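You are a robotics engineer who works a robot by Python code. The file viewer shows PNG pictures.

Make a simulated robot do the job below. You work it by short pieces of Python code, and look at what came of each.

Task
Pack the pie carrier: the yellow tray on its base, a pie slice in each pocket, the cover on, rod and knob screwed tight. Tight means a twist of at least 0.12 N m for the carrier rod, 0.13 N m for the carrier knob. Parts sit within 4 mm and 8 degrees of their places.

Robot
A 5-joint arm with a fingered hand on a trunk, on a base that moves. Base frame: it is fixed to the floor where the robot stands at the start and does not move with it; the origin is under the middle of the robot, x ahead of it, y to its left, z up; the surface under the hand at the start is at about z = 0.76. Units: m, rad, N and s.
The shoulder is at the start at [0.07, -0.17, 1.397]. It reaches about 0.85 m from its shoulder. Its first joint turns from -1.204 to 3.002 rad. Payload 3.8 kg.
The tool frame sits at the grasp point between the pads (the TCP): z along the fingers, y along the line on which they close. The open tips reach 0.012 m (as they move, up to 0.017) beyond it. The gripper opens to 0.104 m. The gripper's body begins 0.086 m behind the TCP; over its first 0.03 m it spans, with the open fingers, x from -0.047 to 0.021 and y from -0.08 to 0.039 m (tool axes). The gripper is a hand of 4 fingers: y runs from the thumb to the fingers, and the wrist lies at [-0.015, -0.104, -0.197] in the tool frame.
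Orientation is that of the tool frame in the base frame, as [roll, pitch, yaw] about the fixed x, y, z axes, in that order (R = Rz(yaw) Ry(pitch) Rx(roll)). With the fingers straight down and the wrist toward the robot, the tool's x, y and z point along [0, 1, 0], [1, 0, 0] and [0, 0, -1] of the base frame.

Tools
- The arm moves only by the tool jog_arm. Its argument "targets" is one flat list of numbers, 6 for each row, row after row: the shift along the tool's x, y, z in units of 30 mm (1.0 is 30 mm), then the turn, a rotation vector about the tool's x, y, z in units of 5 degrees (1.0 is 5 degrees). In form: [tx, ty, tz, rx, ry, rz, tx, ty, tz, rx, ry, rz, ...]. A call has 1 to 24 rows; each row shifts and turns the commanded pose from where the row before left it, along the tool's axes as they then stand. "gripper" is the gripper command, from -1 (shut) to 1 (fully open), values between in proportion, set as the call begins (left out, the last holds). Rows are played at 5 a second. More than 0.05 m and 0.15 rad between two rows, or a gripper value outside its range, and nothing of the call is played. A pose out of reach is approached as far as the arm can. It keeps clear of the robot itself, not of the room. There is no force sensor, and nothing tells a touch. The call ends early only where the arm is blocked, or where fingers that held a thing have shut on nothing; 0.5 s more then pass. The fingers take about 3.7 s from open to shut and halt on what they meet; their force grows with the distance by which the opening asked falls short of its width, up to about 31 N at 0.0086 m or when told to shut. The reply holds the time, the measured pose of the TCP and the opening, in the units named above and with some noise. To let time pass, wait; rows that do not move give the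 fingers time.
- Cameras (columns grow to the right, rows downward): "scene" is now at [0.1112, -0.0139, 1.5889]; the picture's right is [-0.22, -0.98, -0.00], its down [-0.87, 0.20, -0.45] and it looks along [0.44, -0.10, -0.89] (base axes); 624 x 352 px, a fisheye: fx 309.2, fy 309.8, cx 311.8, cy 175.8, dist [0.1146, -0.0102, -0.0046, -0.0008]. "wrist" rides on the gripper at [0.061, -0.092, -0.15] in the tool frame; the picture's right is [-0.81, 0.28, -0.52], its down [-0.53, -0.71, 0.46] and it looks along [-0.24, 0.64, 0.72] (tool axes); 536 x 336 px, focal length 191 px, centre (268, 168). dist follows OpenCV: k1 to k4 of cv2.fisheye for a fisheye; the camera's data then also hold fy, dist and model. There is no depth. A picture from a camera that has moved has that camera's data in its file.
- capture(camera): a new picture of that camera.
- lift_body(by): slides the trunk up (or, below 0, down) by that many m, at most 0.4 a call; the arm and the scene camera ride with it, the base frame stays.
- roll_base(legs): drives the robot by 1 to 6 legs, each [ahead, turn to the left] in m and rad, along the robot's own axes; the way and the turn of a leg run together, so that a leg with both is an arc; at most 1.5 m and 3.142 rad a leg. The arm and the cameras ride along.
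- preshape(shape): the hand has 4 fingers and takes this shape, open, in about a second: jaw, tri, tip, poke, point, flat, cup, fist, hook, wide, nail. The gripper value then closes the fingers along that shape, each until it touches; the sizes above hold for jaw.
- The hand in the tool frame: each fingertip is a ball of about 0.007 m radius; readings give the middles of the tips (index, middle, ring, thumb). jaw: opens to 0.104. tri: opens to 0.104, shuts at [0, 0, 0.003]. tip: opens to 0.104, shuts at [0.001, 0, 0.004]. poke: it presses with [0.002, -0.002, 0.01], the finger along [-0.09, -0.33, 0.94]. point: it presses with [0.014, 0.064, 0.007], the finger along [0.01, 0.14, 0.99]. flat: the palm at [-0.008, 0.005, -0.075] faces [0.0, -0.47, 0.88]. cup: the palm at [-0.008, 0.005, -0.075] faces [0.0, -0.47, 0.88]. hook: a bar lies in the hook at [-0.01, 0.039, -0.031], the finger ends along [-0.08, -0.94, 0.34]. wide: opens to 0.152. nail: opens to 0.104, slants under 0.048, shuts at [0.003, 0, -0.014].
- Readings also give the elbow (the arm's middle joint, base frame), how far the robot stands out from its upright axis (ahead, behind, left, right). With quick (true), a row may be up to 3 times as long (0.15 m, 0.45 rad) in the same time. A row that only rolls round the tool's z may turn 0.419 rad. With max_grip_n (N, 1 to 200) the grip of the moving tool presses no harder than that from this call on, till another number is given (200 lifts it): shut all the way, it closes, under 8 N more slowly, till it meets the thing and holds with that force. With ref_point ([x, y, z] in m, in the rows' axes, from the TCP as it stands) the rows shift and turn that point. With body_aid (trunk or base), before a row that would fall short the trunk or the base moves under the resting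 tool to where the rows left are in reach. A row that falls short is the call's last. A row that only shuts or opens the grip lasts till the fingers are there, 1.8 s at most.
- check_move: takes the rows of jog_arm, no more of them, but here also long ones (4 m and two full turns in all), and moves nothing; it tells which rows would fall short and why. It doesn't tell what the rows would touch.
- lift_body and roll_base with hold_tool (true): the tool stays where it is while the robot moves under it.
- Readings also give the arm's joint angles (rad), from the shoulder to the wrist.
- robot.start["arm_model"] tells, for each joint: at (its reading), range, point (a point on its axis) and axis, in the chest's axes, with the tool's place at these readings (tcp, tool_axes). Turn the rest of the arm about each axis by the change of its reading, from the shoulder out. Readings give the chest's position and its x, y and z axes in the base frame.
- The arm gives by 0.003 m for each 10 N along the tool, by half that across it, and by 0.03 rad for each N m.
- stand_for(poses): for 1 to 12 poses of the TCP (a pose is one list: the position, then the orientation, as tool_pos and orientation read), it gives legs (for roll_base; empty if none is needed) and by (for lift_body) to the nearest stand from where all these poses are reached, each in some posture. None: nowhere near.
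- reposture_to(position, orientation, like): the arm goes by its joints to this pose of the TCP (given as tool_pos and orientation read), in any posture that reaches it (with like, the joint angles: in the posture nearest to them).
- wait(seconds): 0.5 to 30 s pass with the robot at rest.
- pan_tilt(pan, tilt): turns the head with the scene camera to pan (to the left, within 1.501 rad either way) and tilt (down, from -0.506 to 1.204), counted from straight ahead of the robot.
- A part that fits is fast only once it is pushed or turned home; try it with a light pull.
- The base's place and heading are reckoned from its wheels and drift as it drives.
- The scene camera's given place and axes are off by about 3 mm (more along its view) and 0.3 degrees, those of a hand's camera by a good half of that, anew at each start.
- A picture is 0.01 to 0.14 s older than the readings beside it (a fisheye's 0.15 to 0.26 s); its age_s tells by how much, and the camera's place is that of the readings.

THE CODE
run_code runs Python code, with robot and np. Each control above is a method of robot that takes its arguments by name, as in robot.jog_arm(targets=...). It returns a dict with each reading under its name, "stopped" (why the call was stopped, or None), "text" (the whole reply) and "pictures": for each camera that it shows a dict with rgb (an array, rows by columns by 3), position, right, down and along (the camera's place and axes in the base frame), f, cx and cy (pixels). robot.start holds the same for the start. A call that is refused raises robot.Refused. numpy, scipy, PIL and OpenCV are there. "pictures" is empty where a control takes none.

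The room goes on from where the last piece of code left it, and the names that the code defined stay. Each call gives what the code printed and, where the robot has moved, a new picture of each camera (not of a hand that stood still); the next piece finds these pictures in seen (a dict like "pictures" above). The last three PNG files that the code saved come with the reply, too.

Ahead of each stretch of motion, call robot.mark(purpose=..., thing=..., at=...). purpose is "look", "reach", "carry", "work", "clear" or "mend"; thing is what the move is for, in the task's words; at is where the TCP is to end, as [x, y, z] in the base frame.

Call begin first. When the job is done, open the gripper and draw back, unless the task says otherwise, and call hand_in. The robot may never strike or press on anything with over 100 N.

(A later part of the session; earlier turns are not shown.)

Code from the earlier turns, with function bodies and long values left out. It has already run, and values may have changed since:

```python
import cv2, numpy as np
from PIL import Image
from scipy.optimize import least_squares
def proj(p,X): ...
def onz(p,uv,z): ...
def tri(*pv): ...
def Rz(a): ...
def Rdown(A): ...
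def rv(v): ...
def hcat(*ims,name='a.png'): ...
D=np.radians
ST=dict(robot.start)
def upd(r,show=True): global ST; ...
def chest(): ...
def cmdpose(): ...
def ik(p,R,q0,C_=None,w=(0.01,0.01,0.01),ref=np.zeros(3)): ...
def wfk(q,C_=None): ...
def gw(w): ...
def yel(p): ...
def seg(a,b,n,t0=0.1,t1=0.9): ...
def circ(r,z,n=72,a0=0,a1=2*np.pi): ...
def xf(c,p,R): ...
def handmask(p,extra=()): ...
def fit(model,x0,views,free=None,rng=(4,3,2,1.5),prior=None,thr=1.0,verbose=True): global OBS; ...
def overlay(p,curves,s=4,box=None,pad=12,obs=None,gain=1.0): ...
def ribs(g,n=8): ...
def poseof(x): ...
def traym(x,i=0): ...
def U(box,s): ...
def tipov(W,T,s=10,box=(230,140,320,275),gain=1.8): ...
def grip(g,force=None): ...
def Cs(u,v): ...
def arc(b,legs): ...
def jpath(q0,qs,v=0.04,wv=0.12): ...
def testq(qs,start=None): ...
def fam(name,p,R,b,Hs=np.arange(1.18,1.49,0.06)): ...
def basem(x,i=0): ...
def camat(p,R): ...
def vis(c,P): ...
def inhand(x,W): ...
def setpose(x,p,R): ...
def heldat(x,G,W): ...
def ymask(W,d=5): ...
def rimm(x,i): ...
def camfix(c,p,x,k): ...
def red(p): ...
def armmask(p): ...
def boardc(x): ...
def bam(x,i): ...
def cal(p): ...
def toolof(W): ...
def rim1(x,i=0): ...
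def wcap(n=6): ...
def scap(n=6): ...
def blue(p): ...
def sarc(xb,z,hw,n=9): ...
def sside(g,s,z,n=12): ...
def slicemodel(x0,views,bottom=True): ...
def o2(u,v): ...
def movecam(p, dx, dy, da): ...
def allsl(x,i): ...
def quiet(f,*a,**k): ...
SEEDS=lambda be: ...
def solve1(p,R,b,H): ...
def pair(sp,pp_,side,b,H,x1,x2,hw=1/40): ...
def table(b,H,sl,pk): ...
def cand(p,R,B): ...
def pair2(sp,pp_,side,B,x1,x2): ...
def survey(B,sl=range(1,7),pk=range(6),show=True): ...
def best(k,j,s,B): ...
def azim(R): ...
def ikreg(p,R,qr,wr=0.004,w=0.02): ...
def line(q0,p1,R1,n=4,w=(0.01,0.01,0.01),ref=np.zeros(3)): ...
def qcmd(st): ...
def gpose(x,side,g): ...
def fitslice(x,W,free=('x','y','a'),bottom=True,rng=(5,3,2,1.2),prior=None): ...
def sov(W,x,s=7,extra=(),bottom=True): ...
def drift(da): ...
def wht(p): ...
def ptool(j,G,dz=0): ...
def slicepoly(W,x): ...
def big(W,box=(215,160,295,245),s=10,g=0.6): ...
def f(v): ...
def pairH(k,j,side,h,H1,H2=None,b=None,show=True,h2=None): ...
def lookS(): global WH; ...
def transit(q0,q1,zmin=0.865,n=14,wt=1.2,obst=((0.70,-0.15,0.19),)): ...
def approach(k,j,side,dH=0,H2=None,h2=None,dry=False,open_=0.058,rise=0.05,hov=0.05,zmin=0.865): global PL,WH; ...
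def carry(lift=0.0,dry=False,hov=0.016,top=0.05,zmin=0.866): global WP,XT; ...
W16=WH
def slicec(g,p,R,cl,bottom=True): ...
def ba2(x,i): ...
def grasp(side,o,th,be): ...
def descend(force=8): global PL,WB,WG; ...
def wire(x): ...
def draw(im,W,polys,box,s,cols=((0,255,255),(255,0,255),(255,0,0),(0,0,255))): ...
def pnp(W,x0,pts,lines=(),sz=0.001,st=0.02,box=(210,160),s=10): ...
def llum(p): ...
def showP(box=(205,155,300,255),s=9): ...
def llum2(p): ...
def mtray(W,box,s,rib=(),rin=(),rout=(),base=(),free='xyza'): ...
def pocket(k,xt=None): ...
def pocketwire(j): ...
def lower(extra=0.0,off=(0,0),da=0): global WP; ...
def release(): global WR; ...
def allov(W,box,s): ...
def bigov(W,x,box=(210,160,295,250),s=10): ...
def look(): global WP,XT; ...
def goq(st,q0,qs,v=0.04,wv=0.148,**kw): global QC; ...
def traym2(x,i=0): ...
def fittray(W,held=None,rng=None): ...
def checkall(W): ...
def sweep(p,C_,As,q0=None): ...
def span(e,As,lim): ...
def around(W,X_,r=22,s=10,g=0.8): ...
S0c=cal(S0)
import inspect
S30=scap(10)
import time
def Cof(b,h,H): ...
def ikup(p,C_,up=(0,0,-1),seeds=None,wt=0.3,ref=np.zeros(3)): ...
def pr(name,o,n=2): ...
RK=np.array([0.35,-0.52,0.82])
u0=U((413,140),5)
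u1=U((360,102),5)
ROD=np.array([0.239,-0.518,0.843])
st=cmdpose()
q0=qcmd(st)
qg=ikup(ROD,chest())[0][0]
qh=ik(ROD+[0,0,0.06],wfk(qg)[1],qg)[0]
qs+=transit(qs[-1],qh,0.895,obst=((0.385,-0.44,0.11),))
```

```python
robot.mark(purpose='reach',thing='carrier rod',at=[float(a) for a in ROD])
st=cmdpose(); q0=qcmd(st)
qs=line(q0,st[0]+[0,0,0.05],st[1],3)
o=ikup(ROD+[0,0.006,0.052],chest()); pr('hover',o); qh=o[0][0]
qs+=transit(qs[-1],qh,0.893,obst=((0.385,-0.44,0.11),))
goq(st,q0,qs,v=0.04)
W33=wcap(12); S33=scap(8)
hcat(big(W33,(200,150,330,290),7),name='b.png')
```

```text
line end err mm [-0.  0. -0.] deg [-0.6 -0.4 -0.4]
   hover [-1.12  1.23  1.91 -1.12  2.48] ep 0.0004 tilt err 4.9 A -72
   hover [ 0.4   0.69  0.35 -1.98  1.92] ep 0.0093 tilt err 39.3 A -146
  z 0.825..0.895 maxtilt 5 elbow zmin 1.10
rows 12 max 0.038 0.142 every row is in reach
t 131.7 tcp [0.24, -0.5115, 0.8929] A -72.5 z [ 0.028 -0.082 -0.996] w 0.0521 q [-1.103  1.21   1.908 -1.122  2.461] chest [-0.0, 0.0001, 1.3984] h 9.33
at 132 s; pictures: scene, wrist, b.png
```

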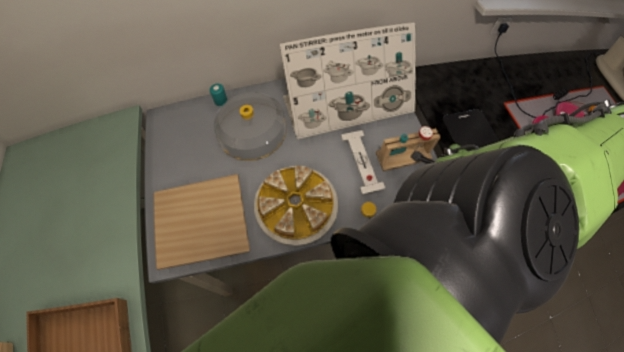

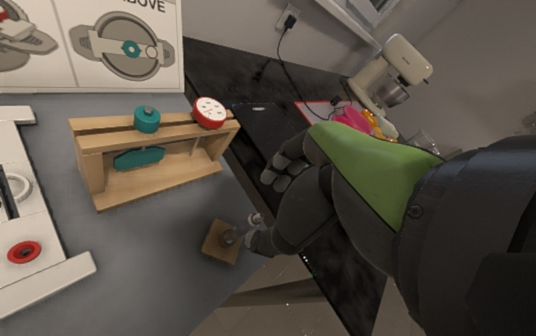

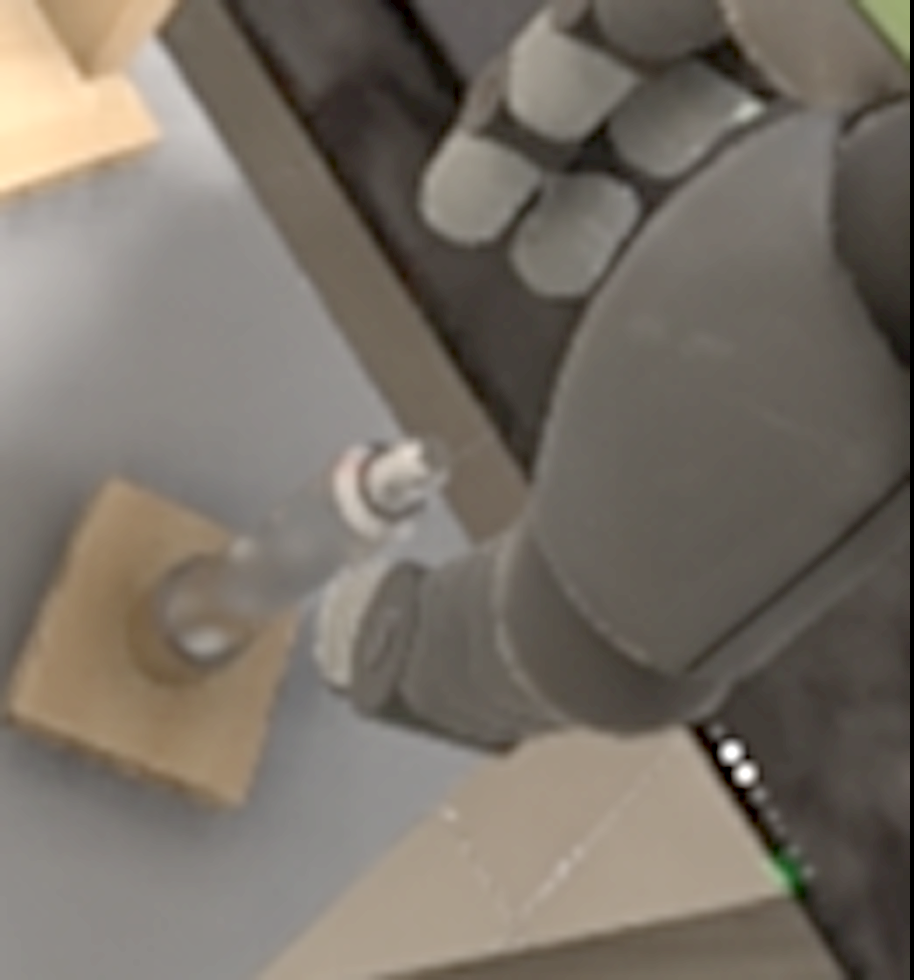

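```python
u=U((200,150),7)
for z in (0.765,0.769):
    c=[onz(W33,u(*a),z) for a in [(117,478),(12,697),(240,801)]]; print(z,c,(c[0]+c[2])/2,np.linalg.norm(c[0]-c[1]),np.linalg.norm(c[2]-c[1]))
for z in (0.769,0.775,0.78): print('foot',onz(W33,u(200,612),z))
for z in (0.848,0.852,0.856): print('sh',onz(W33,u(378,492),z))
for z in (0.862,0.866,0.87): print('top',onz(W33,u(418,465),z))
print(W33['position'])
W33=wcap(40)
im=W33['rgb'][205:270,195:272].astype(float); im=np.clip((im-30)*2.6,0,255).astype(np.uint8)
Image.fromarray(im).resize((77*14,65*14),Image.BICUBIC).save('b.png')
```

```text
0.765 [array([ 0.2632, -0.5327,  0.765 ]), array([ 0.2484, -0.4872,  0.765 ]), array([ 0.2011, -0.5029,  0.765 ])] [ 0.2322 -0.5178  0.765 ] 0.04784108652523786 0.04982168909507323
0.769 [array([ 0.2633, -0.5307,  0.769 ]), array([ 0.2487, -0.4858,  0.769 ]), array([ 0.2021, -0.5013,  0.769 ])] [ 0.2327 -0.516   0.769 ] 0.04713288065420814 0.04908416377354583
foot [ 0.2317 -0.5226  0.769 ]
foot [ 0.2325 -0.5197  0.775 ]
foot [ 0.2332 -0.5173  0.78  ]
sh [ 0.232 -0.52   0.848]
sh [ 0.2328 -0.5173  0.852 ]
sh [ 0.2335 -0.5146  0.856 ]
top [ 0.2322 -0.5193  0.862 ]
top [ 0.233  -0.5164  0.866 ]
top [ 0.2338 -0.5135  0.87  ]
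[ 0.2671 -0.3933  1.0352]
at 132 s; pictures: b.png
```

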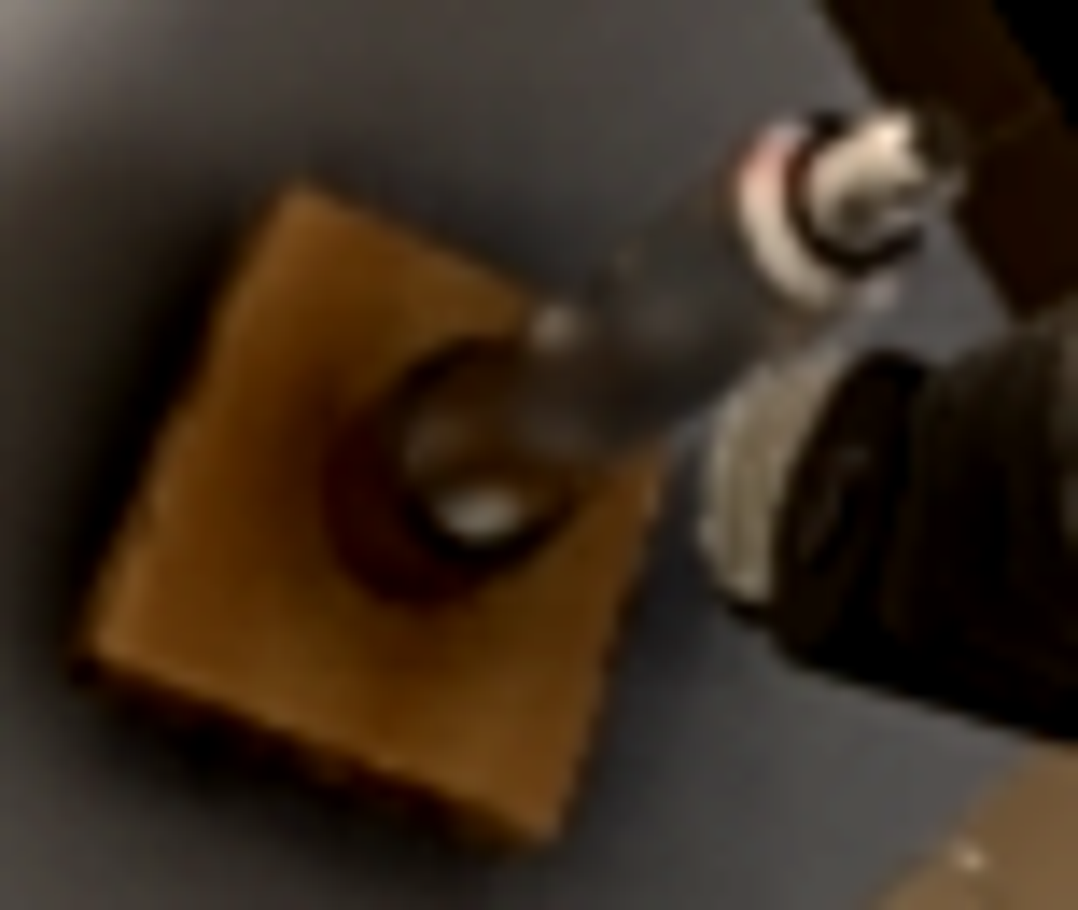

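```python
ROD=np.array([0.2326,-0.517,0.841])
st=cmdpose(); q0=qcmd(st); print(st[0],toolof(W33)[0])
o=ikup(ROD,chest()); pr('g',o,1); qg=o[0][0]
o=ikup(ROD+[0,0,0.028],chest(),seeds=[qg]); pr('m',o,1)
qs=line(q0,*wfk(o[0][0]),2); qs+=line(qs[-1],*wfk(qg),3)
goq(st,q0,qs,v=0.015,grip=gw(0.04))
W34=wcap(30); print(toolof(W34)[0],ST['fingertips'])
hcat(big(W34,(200,150,330,270),8),name='b.png')
```

```text
[ 0.2391 -0.5115  0.8949] [ 0.2406 -0.5111  0.8928]
   g [-0.94  1.    1.7  -0.91  2.17] ep 0.0000 tilt err 0.0 A -70
   m [-1.09  1.17  1.8  -0.92  2.36] ep 0.0000 tilt err 0.0 A -68
  line end err mm [ 0. -0.  0.] deg [ 0. -0. -0.]
  line end err mm [-0.  0.  0.] deg [ 0. -0.  0.]
  z 0.841..0.888 maxtilt 4 elbow zmin 1.27
rows 5 max 0.015 0.061 every row is in reach
t 133.1 tcp [0.2327, -0.5168, 0.8394] A -69.8 z [-0.002  0.002 -1.   ] w 0.0399 q [-0.929  0.99   1.693 -0.908  2.157] chest [0.0002, -0.0002, 1.3984] h 9.33
[ 0.2335 -0.5165  0.8396] [[0.0092, 0.0264, 0.0037], [-0.0092, 0.0273, 0.0035], [-0.0246, -0.006, -0.0559], [-0.0005, -0.0286, 0.003]]
at 133 s; pictures: scene, wrist, b.png
```

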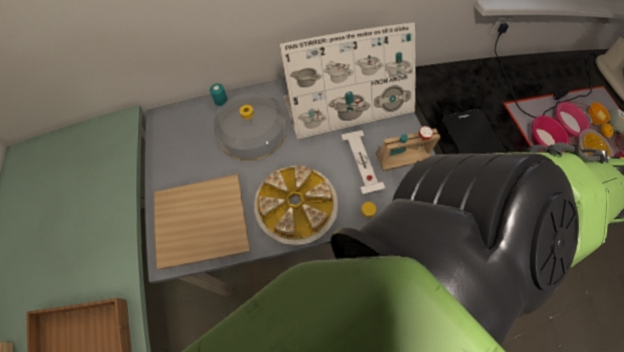

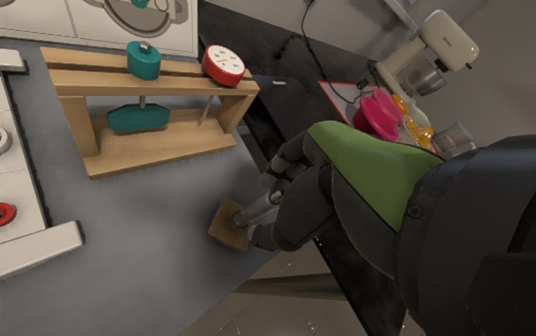

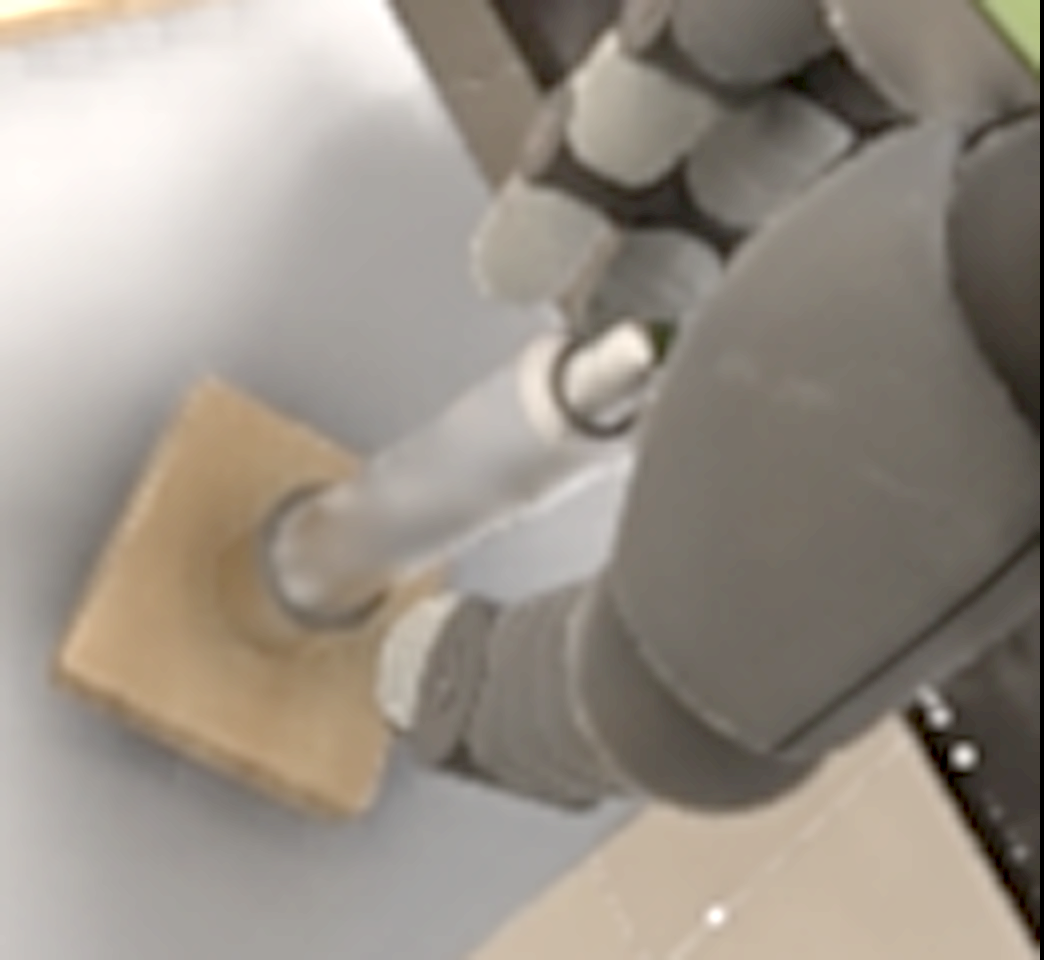

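```python
ua=U((195,205),14); ub=U((200,150),8)
C3=[]
for nm,a,b_ in [('c1',(300,180),(208,378)),('c2',(88,655),(60,667)),('c3',(555,845),(358,815)),('collar',(495,457),(328,557)),('shoulder',(862,192),(603,385)),('top',(925,150),(657,345))]:
    X,e=tri((W33,ua(*a)),(W34,ub(*b_))); C3.append(X); print(nm,X,e)
print((C3[0]+C3[2])/2)
tp,tR=toolof(W34)
for X in C3[3:]: print(tR.T@(X-tp))
def rodpoly(p,R=np.eye(3),L=RL if 'RL' in globals() else dict(rc=0.0105,hc=0.012,rs=0.008,hs=0.081,rt=0.006,ht=0.085,ru=0.004,hu=0.097)):
    P=[]
    for r,z in [(L['rc'],0),(L['rc'],L['hc']),(L['rs'],L['hs']),(L['rt'],L['ht']),(L['ru'],L['hu'])]:
        c=circ(r,z,40)[0]; P.append(np.vstack([c,c[:1]])@R.T+p)
    return P
p=np.array([C3[3][0],C3[3][1],0.767])
box=(215,175,300,245); im=big(W34,box,12); draw(im,W34,[(P,'cyan') for P in rodpoly(p)],box,12) if False else None
hcat(im,name='b.png')
```

```text
c1 [ 0.2648 -0.5192  0.7895] [array([-0.8,  0.3]), array([ 0.9, -0.3])]
c2 [ 0.2516 -0.4633  0.8283] [array([-0.1,  0.1]), array([ 0.1, -0.1])]
c3 [ 0.15   -0.5846  0.5622] [array([ 0. , -0.2]), array([0. , 0.2])]
collar [ 0.2376 -0.4985  0.8198] [array([-0.9,  0. ]), array([1.1, 0.1])]
shoulder [ 0.2326 -0.5197  0.8542] [array([-0.4, -0.3]), array([0.5, 0.4])]
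top [ 0.2349 -0.5118  0.8747] [array([-0.6, -0.5]), array([0.8, 0.6])]
[ 0.2074 -0.5519  0.6758]
[ 0.01   -0.0155  0.0199]
[-0.0019  0.0026 -0.0145]
[ 0.0029 -0.004  -0.035 ]
at 133 s; pictures: b.png
```

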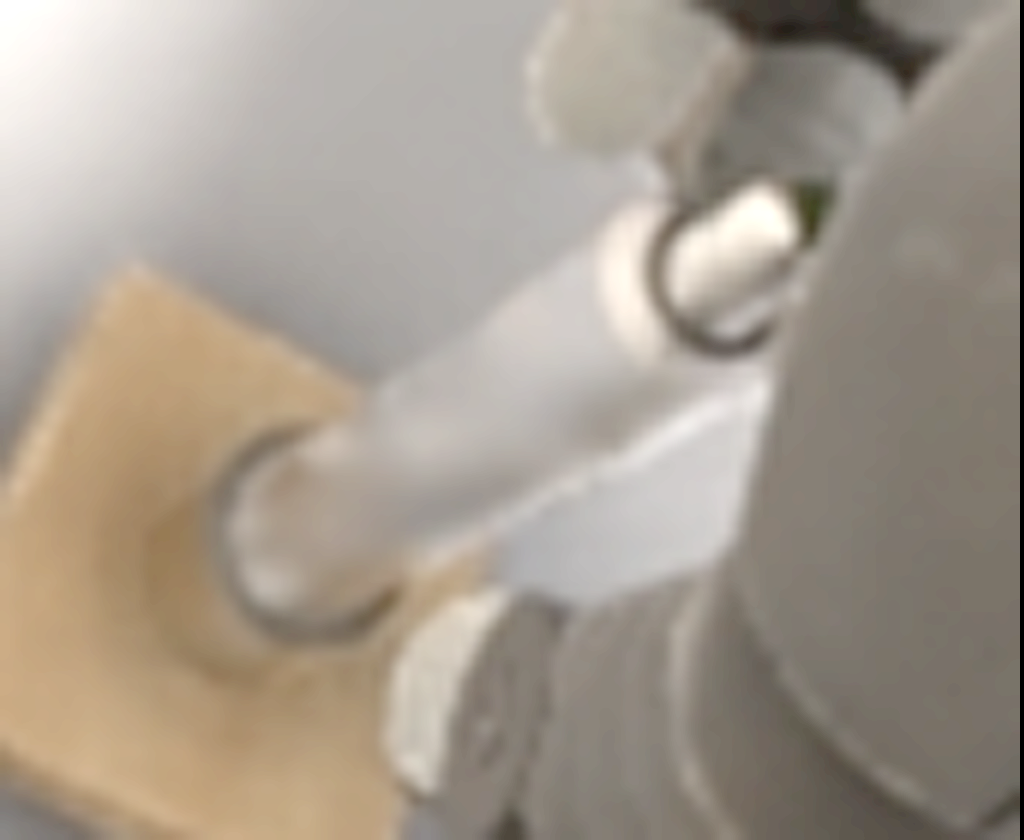

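```python
def blk(x,i):
    p=np.array([x['x']+(x['dx'] if i else 0),x['y']+(x['dy'] if i else 0),x['z']]); R=Rz(D(x['a'])); s=x['s']
    c=[(s,s,0),(-s,s,0),(-s,-s,0),(s,-s,0)]
    return [(*xf(seg(c[k],c[(k+1)%4],14),p,R),'in',yel) for k in range(4)]
z0=np.zeros(W34['rgb'].shape[:2],np.uint8)
xb=fit(blk,dict(x=0.2326,y=-0.517,z=0.767,a=18,s=0.024,dx=0,dy=0),[dict(W34,mask=z0),dict(W33,mask=z0)],rng=(3,2,1.5))
for z in (0.763,0.767,0.771):
    xb=fit(blk,dict(xb,z=z),[dict(W34,mask=z0),dict(W33,mask=z0)],free=['x','y','a','s','dx','dy'],rng=(3,2,1.5))
uc=U((215,175),12)
for z in (0.776,0.78,0.784): print('collar',onz(W34,uc(315,535),z))
for z in (0.85,0.854,0.858): print('sh',onz(W34,uc(728,277),z),onz(W33,ua(862,192),z))
```

```text
x=0.2349(0.0007)  y=-0.5140(0.0031)  z=0.7688(0.0067)  a=20.7580(0.2475)  s=0.0264(0.0007)  dx=-0.0009(0.0002)  dy=-0.0005(0.0002)
  n/rms [(12, 0.42), (8, 0.6), (11, 0.59), (14, 0.31), (14, 0.33), (14, 0.32), (13, 0.38), (14, 0.43)]
x=0.2341(0.0001)  y=-0.5166(0.0001)  a=20.8930(0.2387)  s=0.0270(0.0001)  dx=-0.0009(0.0002)  dy=-0.0005(0.0002)
  n/rms [(14, 0.57), (8, 0.59), (11, 0.59), (14, 0.29), (14, 0.34), (14, 0.3), (13, 0.4), (14, 0.44)]
x=0.2346(0.0001)  y=-0.5148(0.0001)  a=20.8937(0.2400)  s=0.0266(0.0001)  dx=-0.0009(0.0002)  dy=-0.0006(0.0002)
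  n/rms [(14, 0.59), (8, 0.59), (11, 0.57), (14, 0.29), (14, 0.33), (14, 0.3), (13, 0.38), (14, 0.45)]
x=0.2350(0.0001)  y=-0.5129(0.0001)  a=20.9167(0.2448)  s=0.0261(0.0001)  dx=-0.0008(0.0002)  dy=-0.0006(0.0002)
  n/rms [(14, 0.57), (8, 0.61), (11, 0.57), (14, 0.29), (14, 0.34), (14, 0.33), (13, 0.38), (14, 0.45)]
collar [ 0.2329 -0.5206  0.776 ]
collar [ 0.2334 -0.5185  0.78  ]
collar [ 0.2339 -0.5165  0.784 ]
sh [ 0.2323 -0.5232  0.85  ] [ 0.2312 -0.5227  0.85  ]
sh [ 0.2331 -0.5199  0.854 ] [ 0.2319 -0.5199  0.854 ]
sh [ 0.2338 -0.5167  0.858 ] [ 0.2327 -0.5171  0.858 ]
at 133 s; pictures: none, as the robot has not moved
```

```python
grip(-1,15)
W35=wcap(30); print(toolof(W35)[0])
hcat(big(W34,(205,165,300,260),7),big(W35,(205,165,300,260),7),name='b.png')
```

```text
t 135.6 tcp [0.2332, -0.5178, 0.8393] A -69.9 z [ 0.    -0.001 -1.   ] w 0.0078 q [-0.93   0.991  1.693 -0.908  2.161] chest [-0.0, -0.0001, 1.3984] h 9.33
[[0.0087, 0.0114, 0.0045], [-0.0085, 0.0025, 0.0026], [-0.0255, -0.0081, -0.0615], [-0.0006, -0.0119, 0.0013]]
[ 0.2339 -0.5167  0.8402]
at 136 s; pictures: scene, wrist, b.png
```

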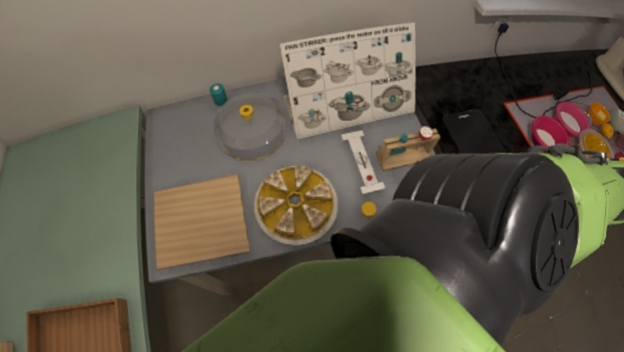

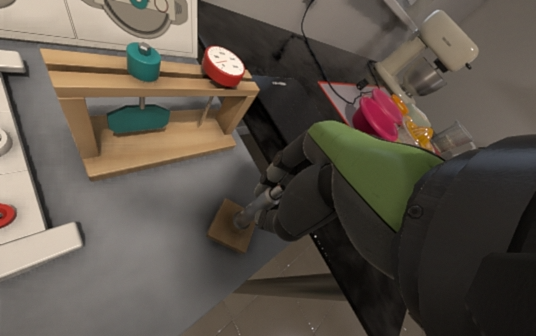

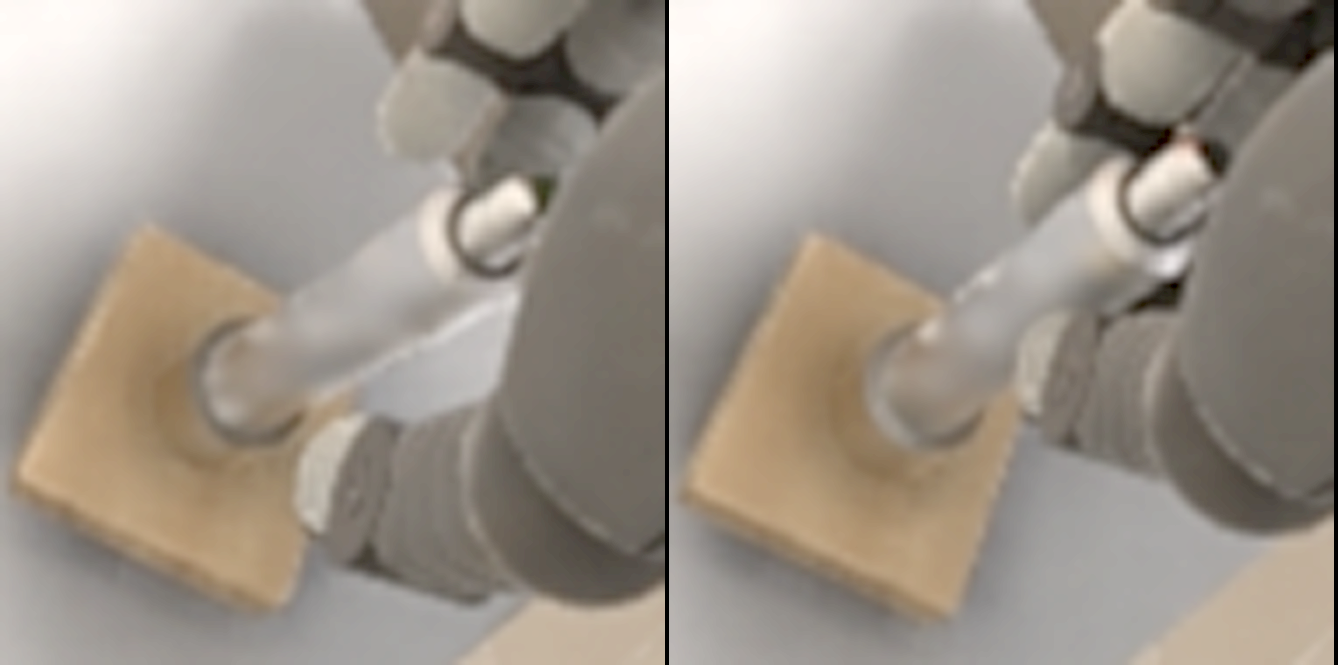

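```python
robot.mark(purpose='carry',thing='carrier rod',at=[0.41,-0.156,0.864])
upd(robot.lift_body(by=0.03))
W36=wcap(30); print(toolof(W36)[0],ST['fingertips'])
hcat(big(W35,(200,165,300,265),7),big(W36,(200,165,300,265),7),name='b.png')
```

```text
t 136.7 tcp [0.2323, -0.5187, 0.8705] A -69.9 z [ 0.    -0.001 -1.   ] w 0.0046 q [-0.93   0.991  1.695 -0.909  2.161] chest [-0.0001, -0.0005, 1.4281] h 9.33
[ 0.2331 -0.5178  0.8692] [[0.0108, 0.0122, 0.0039], [-0.0102, 0.0004, 0.0013], [-0.0246, -0.0059, -0.0656], [-0.0025, -0.0092, 0.0018]]
at 137 s; pictures: scene, wrist, b.png
```

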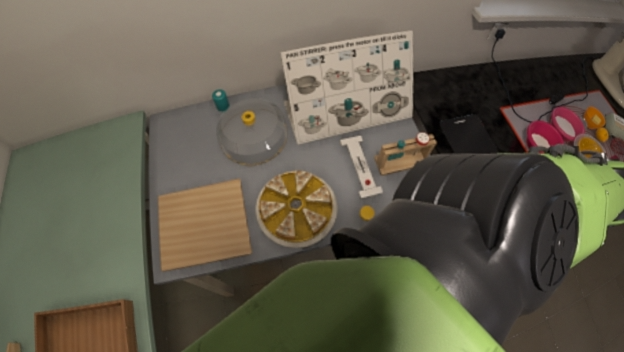

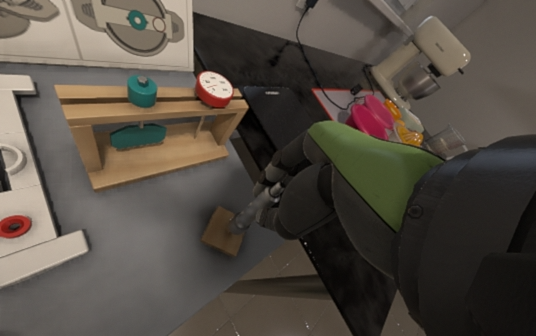

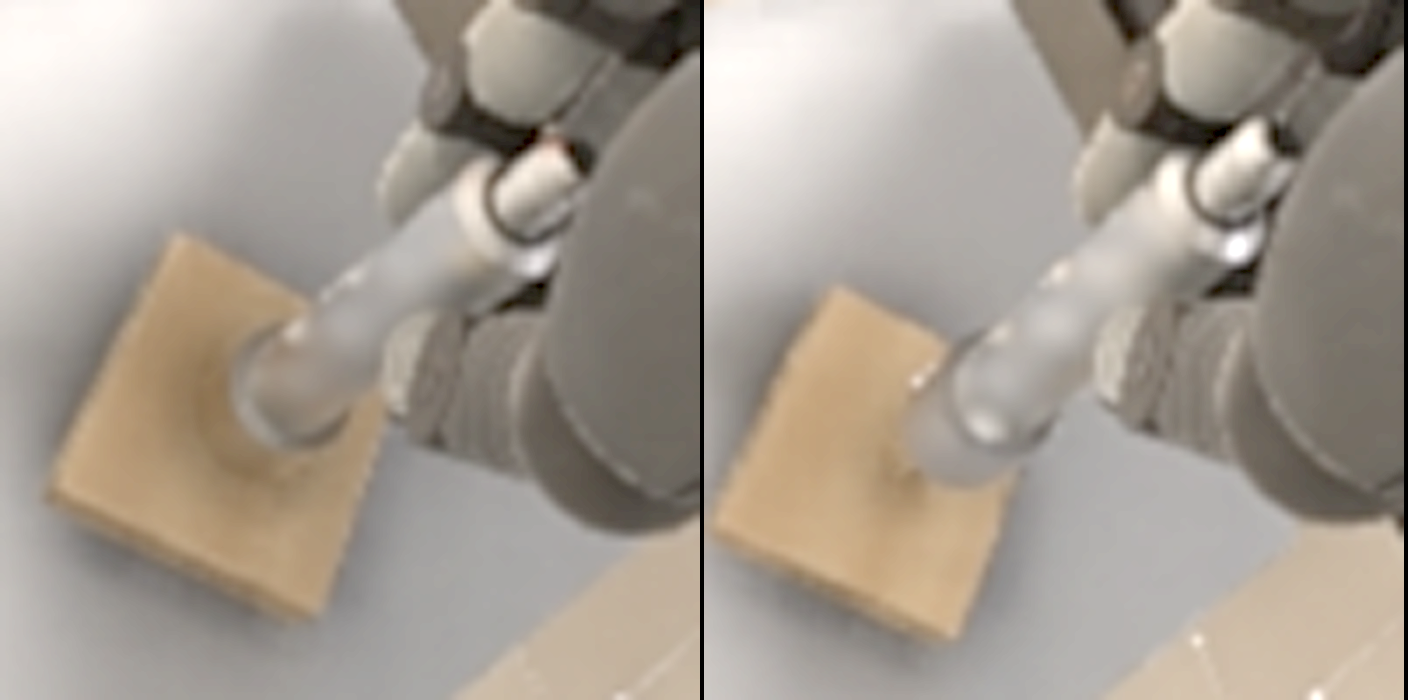

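```python
r=robot.capture(camera='wrist'); print(r.get('fingertips'),r.get('time_s'))
grip(-1,8)
W37=wcap(30); print(toolof(W37)[0],ST['fingertips'])
hcat(big(W36,(200,165,300,265),7),big(W37,(200,165,300,265),7),name='b.png')
```

```text
None None
t 137.4 tcp [0.2321, -0.5185, 0.8709] A -69.9 z [ 0.    -0.001 -1.   ] w 0.0032 q [-0.932  0.993  1.696 -0.909  2.162] chest [-0.0004, -0.0001, 1.4281] h 9.33
[[0.0092, 0.0132, 0.0048], [-0.0096, -0.0011, 0.001], [-0.0246, -0.0059, -0.0656], [0.0003, -0.0114, 0.003]]
[ 0.233  -0.5176  0.8696] [[0.0092, 0.0132, 0.0048], [-0.0096, -0.0011, 0.001], [-0.0246, -0.0059, -0.0656], [0.0003, -0.0114, 0.003]]
at 137 s; pictures: scene, wrist, b.png
```

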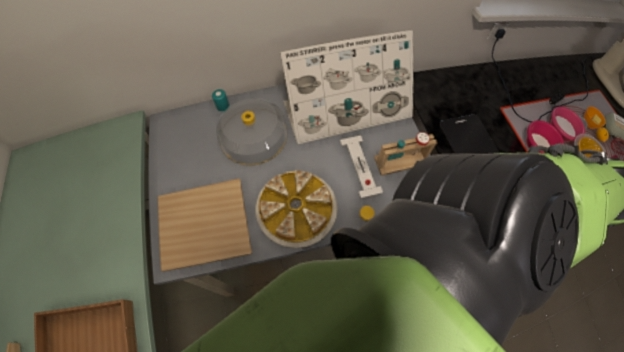

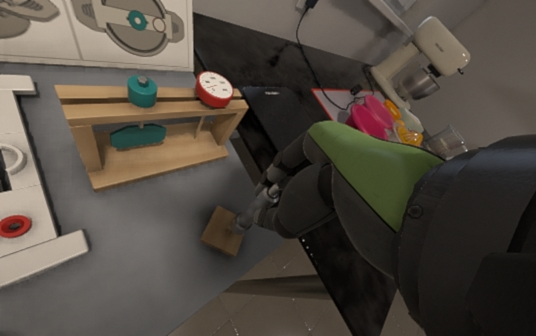

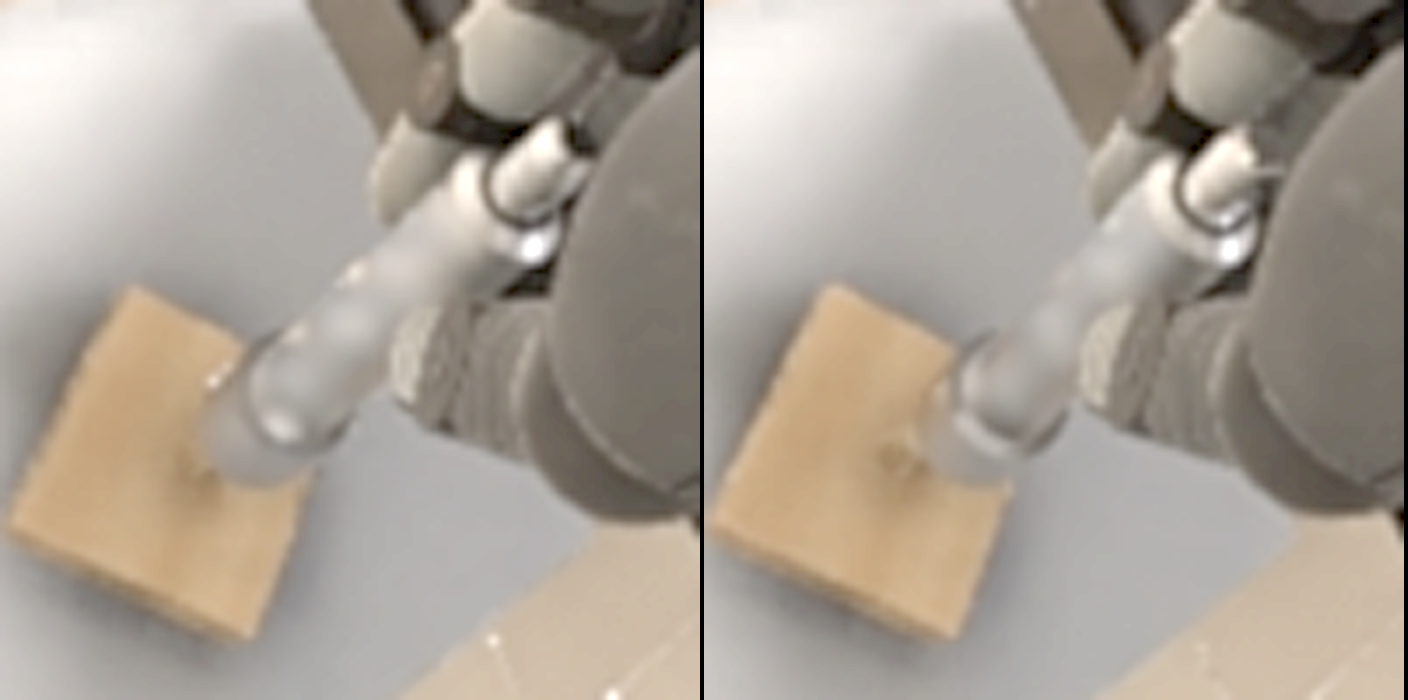

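```python
def toolview(W):
    tp,tR=toolof(W); V=dict(W)
    V['position']=tR.T@(np.array(W['position'])-tp)
    for k in ('right','down','along'): V[k]=tR.T@np.array(W[k])
    V['mask']=np.zeros(W['rgb'].shape[:2],np.uint8)
    return V
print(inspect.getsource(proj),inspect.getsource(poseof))
def rodm(x,i=0):
    # tool frame; origin at pinch level, s along the rod downward
    R=rv(np.array([D(x['rx']),D(x['ry']),0])); p=np.array([x['x'],x['y'],x['z']])
    return [(*xf(circ(x['rt'],x['st'],24,D(-56-110),D(-56+110)),p,R),'valley',llum),(*xf(circ(x['rc'],x['sc'],30,D(-56-110),D(-56+110)),p,R),'valley',llum)]
def rodov(W,x,box=(215,172,295,245),s=8):
    R=rv(np.array([D(x['rx']),D(x['ry']),0])); p=np.array([x['x'],x['y'],x['z']]); P=[]
    for r,z in [(x['rt'],x['st']),(x['rc'],x['sc']),(x['rc'],x['sb']),(0.004,x['st']-0.011)]:
        c=circ(r,z,40)[0]; P.append(np.vstack([c,c[:1]])@R.T+p)
    for a in (D(34),D(214)): P.append(np.array([[0.008*np.cos(a),0.008*np.sin(a),z] for z in (x['st']+0.004,x['sc'])])@R.T+p)
    return draw(np.ascontiguousarray(big(W,box,s)),toolview(W),P,np.array(box),s)
xr0=dict(x=0.0006,y=-0.0003,z=0.0,rx=0,ry=0,rt=0.0058,st=-0.019,rc=0.01,sc=0.055,sb=0.074)
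xr0=fit(rodm,xr0,[toolview(W34)],free=['x','rt','st','rc','sc'],rng=(2,1.5,1))
hcat(rodov(W34,xr0),name='b.png')
```

```text
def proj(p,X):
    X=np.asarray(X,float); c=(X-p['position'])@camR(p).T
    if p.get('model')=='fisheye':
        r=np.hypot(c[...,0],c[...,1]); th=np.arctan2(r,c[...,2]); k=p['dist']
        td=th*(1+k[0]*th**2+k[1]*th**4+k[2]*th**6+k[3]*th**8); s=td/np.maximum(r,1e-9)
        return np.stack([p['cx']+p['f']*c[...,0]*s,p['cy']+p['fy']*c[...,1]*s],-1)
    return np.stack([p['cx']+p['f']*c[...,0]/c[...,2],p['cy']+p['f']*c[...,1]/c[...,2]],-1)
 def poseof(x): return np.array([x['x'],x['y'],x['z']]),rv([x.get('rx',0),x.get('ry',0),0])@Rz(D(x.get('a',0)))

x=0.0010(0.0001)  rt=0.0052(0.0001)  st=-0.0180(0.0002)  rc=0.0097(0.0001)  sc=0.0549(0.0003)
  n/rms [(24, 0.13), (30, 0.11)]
at 137 s; pictures: b.png
```

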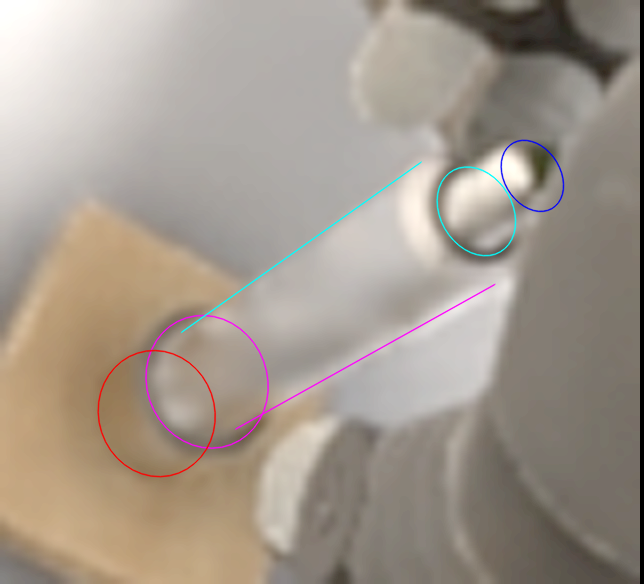

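```python
ud=U((200,165),7)
def rodinit(W,uvs,uvc,x):
    V=toolview(W)
    def f(v):
        R=rv(np.array([D(v[2]),D(v[3]),0])); p=np.array([v[0],v[1],x['z']])
        return np.r_[proj(V,p+R[:,2]*x['st'])-uvs,proj(V,p+R[:,2]*x['sc'])-uvc]
    s=least_squares(f,[0,0,0,0]); return dict(x,**dict(zip(['x','y','rx','ry'],s.x)))
ims=[];XR=[]
for W,a,b_ in [(W35,(525,203),(297,388)),(W36,(520,185),(295,395)),(W37,(1214-704,192),(1008-704,397))]:
    x=rodinit(W,ud(*a),ud(*b_),dict(xr0,z=0.0003)); print({k:round(float(x[k]),4) for k in ('x','y','rx','ry')})
    x=fit(rodm,x,[toolview(W)],free=['x','y','rx','ry'],rng=(1.5,1)); XR.append(x); ims.append(rodov(W,x,s=6))
hcat(*ims,name='b.png')
```

```text
{'x': 0.001, 'y': 0.0031, 'rx': 3.5955, 'ry': -2.2028}
x=0.0014(0.0001)  y=0.0030(0.0001)  rx=2.8715(0.1769)  ry=-2.0887(0.1352)
  n/rms [(24, 0.19), (18, 0.13)]
{'x': 0.002, 'y': 0.0043, 'rx': 6.3303, 'ry': -3.3626}
x=0.0021(0.0001)  y=0.0040(0.0001)  rx=5.2763(0.1351)  ry=-3.2605(0.1210)
  n/rms [(23, 0.21), (29, 0.18)]
{'x': 0.0024, 'y': 0.0031, 'rx': 4.5525, 'ry': -5.4316}
x=0.0026(0.0001)  y=0.0030(0.0001)  rx=3.3904(0.1880)  ry=-5.3888(0.1144)
  n/rms [(23, 0.23), (19, 0.19)]
at 137 s; pictures: b.png
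```

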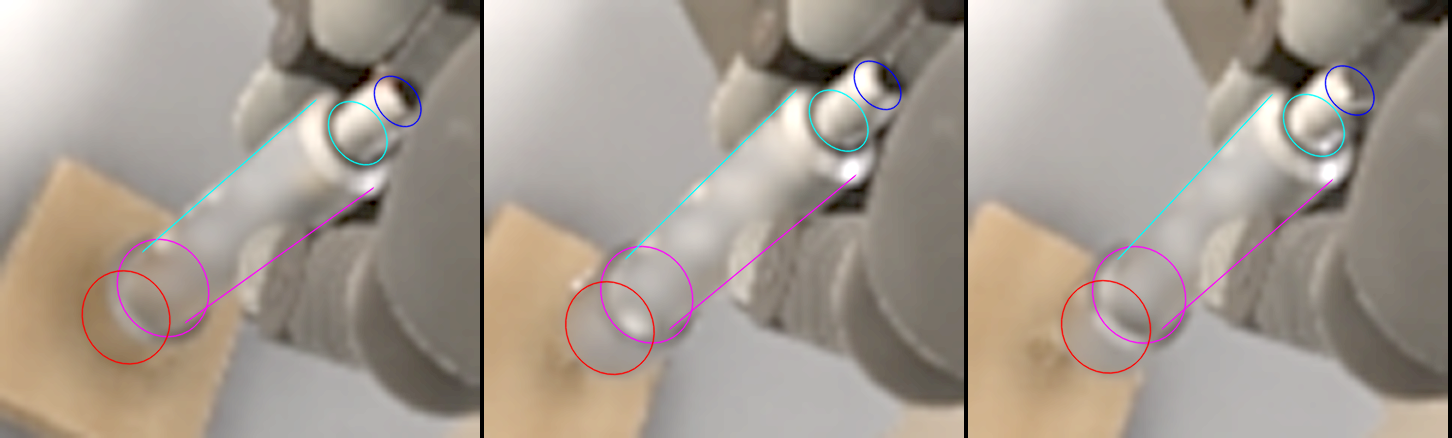

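```python
def Rax(A,ax):
    ax=np.array(ax,float)/np.linalg.norm(ax); c=np.cross(ax,[0,0,1.]); n=np.linalg.norm(c)
    return Rdown(A)@(rv(c/n*np.arcsin(n)) if n>1e-9 else np.eye(3))
def sweep2(p,C_,As,ax=(0,0,1),ref=np.zeros(3),q0=None):
    As=list(As); i0=len(As)//2; out={}
    def s(A,q,w):
        R=Rax(D(A),ax); return ik(np.array(p)-R@ref,R,q,C_=C_,w=w,ref=ref)
    q=s(As[i0],q0 if q0 is not None else [-0.5,0.7,2.0,-1.4,1.9],(.01,.01,.01))[0]
    for rng_ in (range(i0,len(As)),range(i0,-1,-1)):
        qq=q
        for i in rng_:
            qq,ep,er=s(As[i],qq,(.01,.01,.05)); out[i]=(qq,np.degrees(np.linalg.norm(er))+np.linalg.norm(ep)*3000)
    return [out[i] for i in range(len(As))]
axr=rv(np.array([D(3.6),D(-5.4),0]))[:,2]; print(axr)
As=list(range(-160,31,10)); t=time.time()
print(' '*22,' '.join('%4d'%a for a in As))
for X,Y,dp in [(0.26,-0.465,0.56),(0.26,-0.435,0.52),(0.26,-0.435,0.56),(0.29,-0.45,0.56),(0.23,-0.465,0.56),(0.26,-0.49,0.56),(0.26,-0.465,0.53),(0.26,-0.465,0.59)]:
    for nm,ax in (('z',(0,0,1)),('r',axr)):
        o=sweep2([X,Y,-dp],Cof((0,0),0,0),As,ax); print('%.3f %.3f %.2f %s   '%(X,Y,dp,nm),' '.join('%4.1f'%min(e,99) for _,e in o))
print(time.time()-t)
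```

```text
[-0.094  -0.0627  0.9936]
                       -160 -150 -140 -130 -120 -110 -100  -90  -80  -70  -60  -50  -40  -30  -20  -10    0   10   20   30
0.260 -0.465 0.56 z    14.0  9.1  6.0  3.5  1.5  0.1  0.9  1.6  1.9  2.0  1.9  1.6  1.1  0.3  1.1  3.3  6.6 11.2 17.0 23.8
0.260 -0.465 0.56 r     7.6  3.1  0.3  1.9  3.6  4.7  5.5  5.9  6.1  6.1  5.9  5.5  4.8  3.6  1.5  1.8  6.7 13.1 20.6 28.8
0.260 -0.435 0.52 z    23.3 17.0 10.2  3.8  1.6  0.2  0.7  1.2  1.5  1.6  1.6  1.7  1.9  2.2  2.4  2.2  1.1  1.4  5.6 11.2
0.260 -0.435 0.52 r    20.0 13.0  5.5  1.8  3.5  4.6  5.2  5.6  5.7  5.8  5.9  6.1  6.5  6.8  6.8  5.9  3.3  1.3  7.7 15.0
0.260 -0.435 0.56 z    14.1  7.7  3.8  1.1  1.0  2.5  3.6  4.2  4.4  4.2  3.9  3.2  2.3  1.1  0.5  2.9  6.2 10.7 16.5 23.3
0.260 -0.435 0.56 r     8.9  1.1  2.0  4.4  6.2  7.4  8.1  8.5  8.4  8.1  7.6  6.8  5.8  4.3  2.0  1.3  6.0 12.3 19.8 28.1
0.290 -0.450 0.56 z    11.2  5.9  2.9  0.5  1.2  2.5  3.2  3.4  3.3  2.8  2.1  1.0  0.3  1.8  3.9  6.7 10.4 15.3 21.4 28.4
0.290 -0.450 0.56 r     5.1  0.1  2.7  4.7  6.2  7.1  7.5  7.5  7.1  6.4  5.5  4.3  2.9  0.9  1.8  5.5 10.7 17.3 25.1 33.5
0.230 -0.465 0.56 z    16.5 11.3  7.9  5.1  2.9  1.2  0.2  1.3  2.1  2.7  3.1  3.5  3.5  3.3  2.4  0.6  2.3  6.6 12.3 18.9
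0.230 -0.465 0.56 r    10.2  5.2  2.1  0.4  2.4  3.9  5.1  5.9  6.6  7.2  7.6  7.8  7.7  7.0  5.4  2.4  2.2  8.5 15.8 23.8
0.260 -0.490 0.56 z    13.8 10.4  7.6  5.3  3.5  2.1  1.1  0.4  0.0  0.3  0.4  0.4  0.2  0.4  1.7  3.9  7.3 12.1 18.0 24.8
0.260 -0.490 0.56 r     7.8  4.6  2.0  0.0  1.6  2.7  3.5  4.0  4.3  4.5  4.6  4.5  4.0  3.0  0.8  2.7  7.8 14.4 21.9 30.0
0.260 -0.465 0.53 z    21.1 14.4  8.3  5.5  3.7  2.3  1.4  0.8  0.4  0.0  0.3  0.7  1.2  1.6  1.6  1.0  0.9  4.3  9.1 15.2
0.260 -0.465 0.53 r    16.4  8.7  2.3  0.2  1.4  2.5  3.2  3.6  4.0  4.3  4.8  5.3  5.8  6.0  5.6  3.9  0.2  5.2 12.0 19.6
0.260 -0.465 0.59 z    10.9  7.2  4.0  1.4  0.6  2.1  3.1  3.7  3.9  3.8  3.3  2.5  1.3  0.4  2.8  6.1 10.4 15.9 22.4 29.6
0.260 -0.465 0.59 r     4.8  1.2  1.7  4.0  5.7  6.9  7.7  8.0  8.0  7.7  7.0  5.9  4.3  2.0  1.2  5.7 11.6 18.8 26.9 35.2
2.7665672302246094
at 137 s; pictures: none, as the robot has not moved
```

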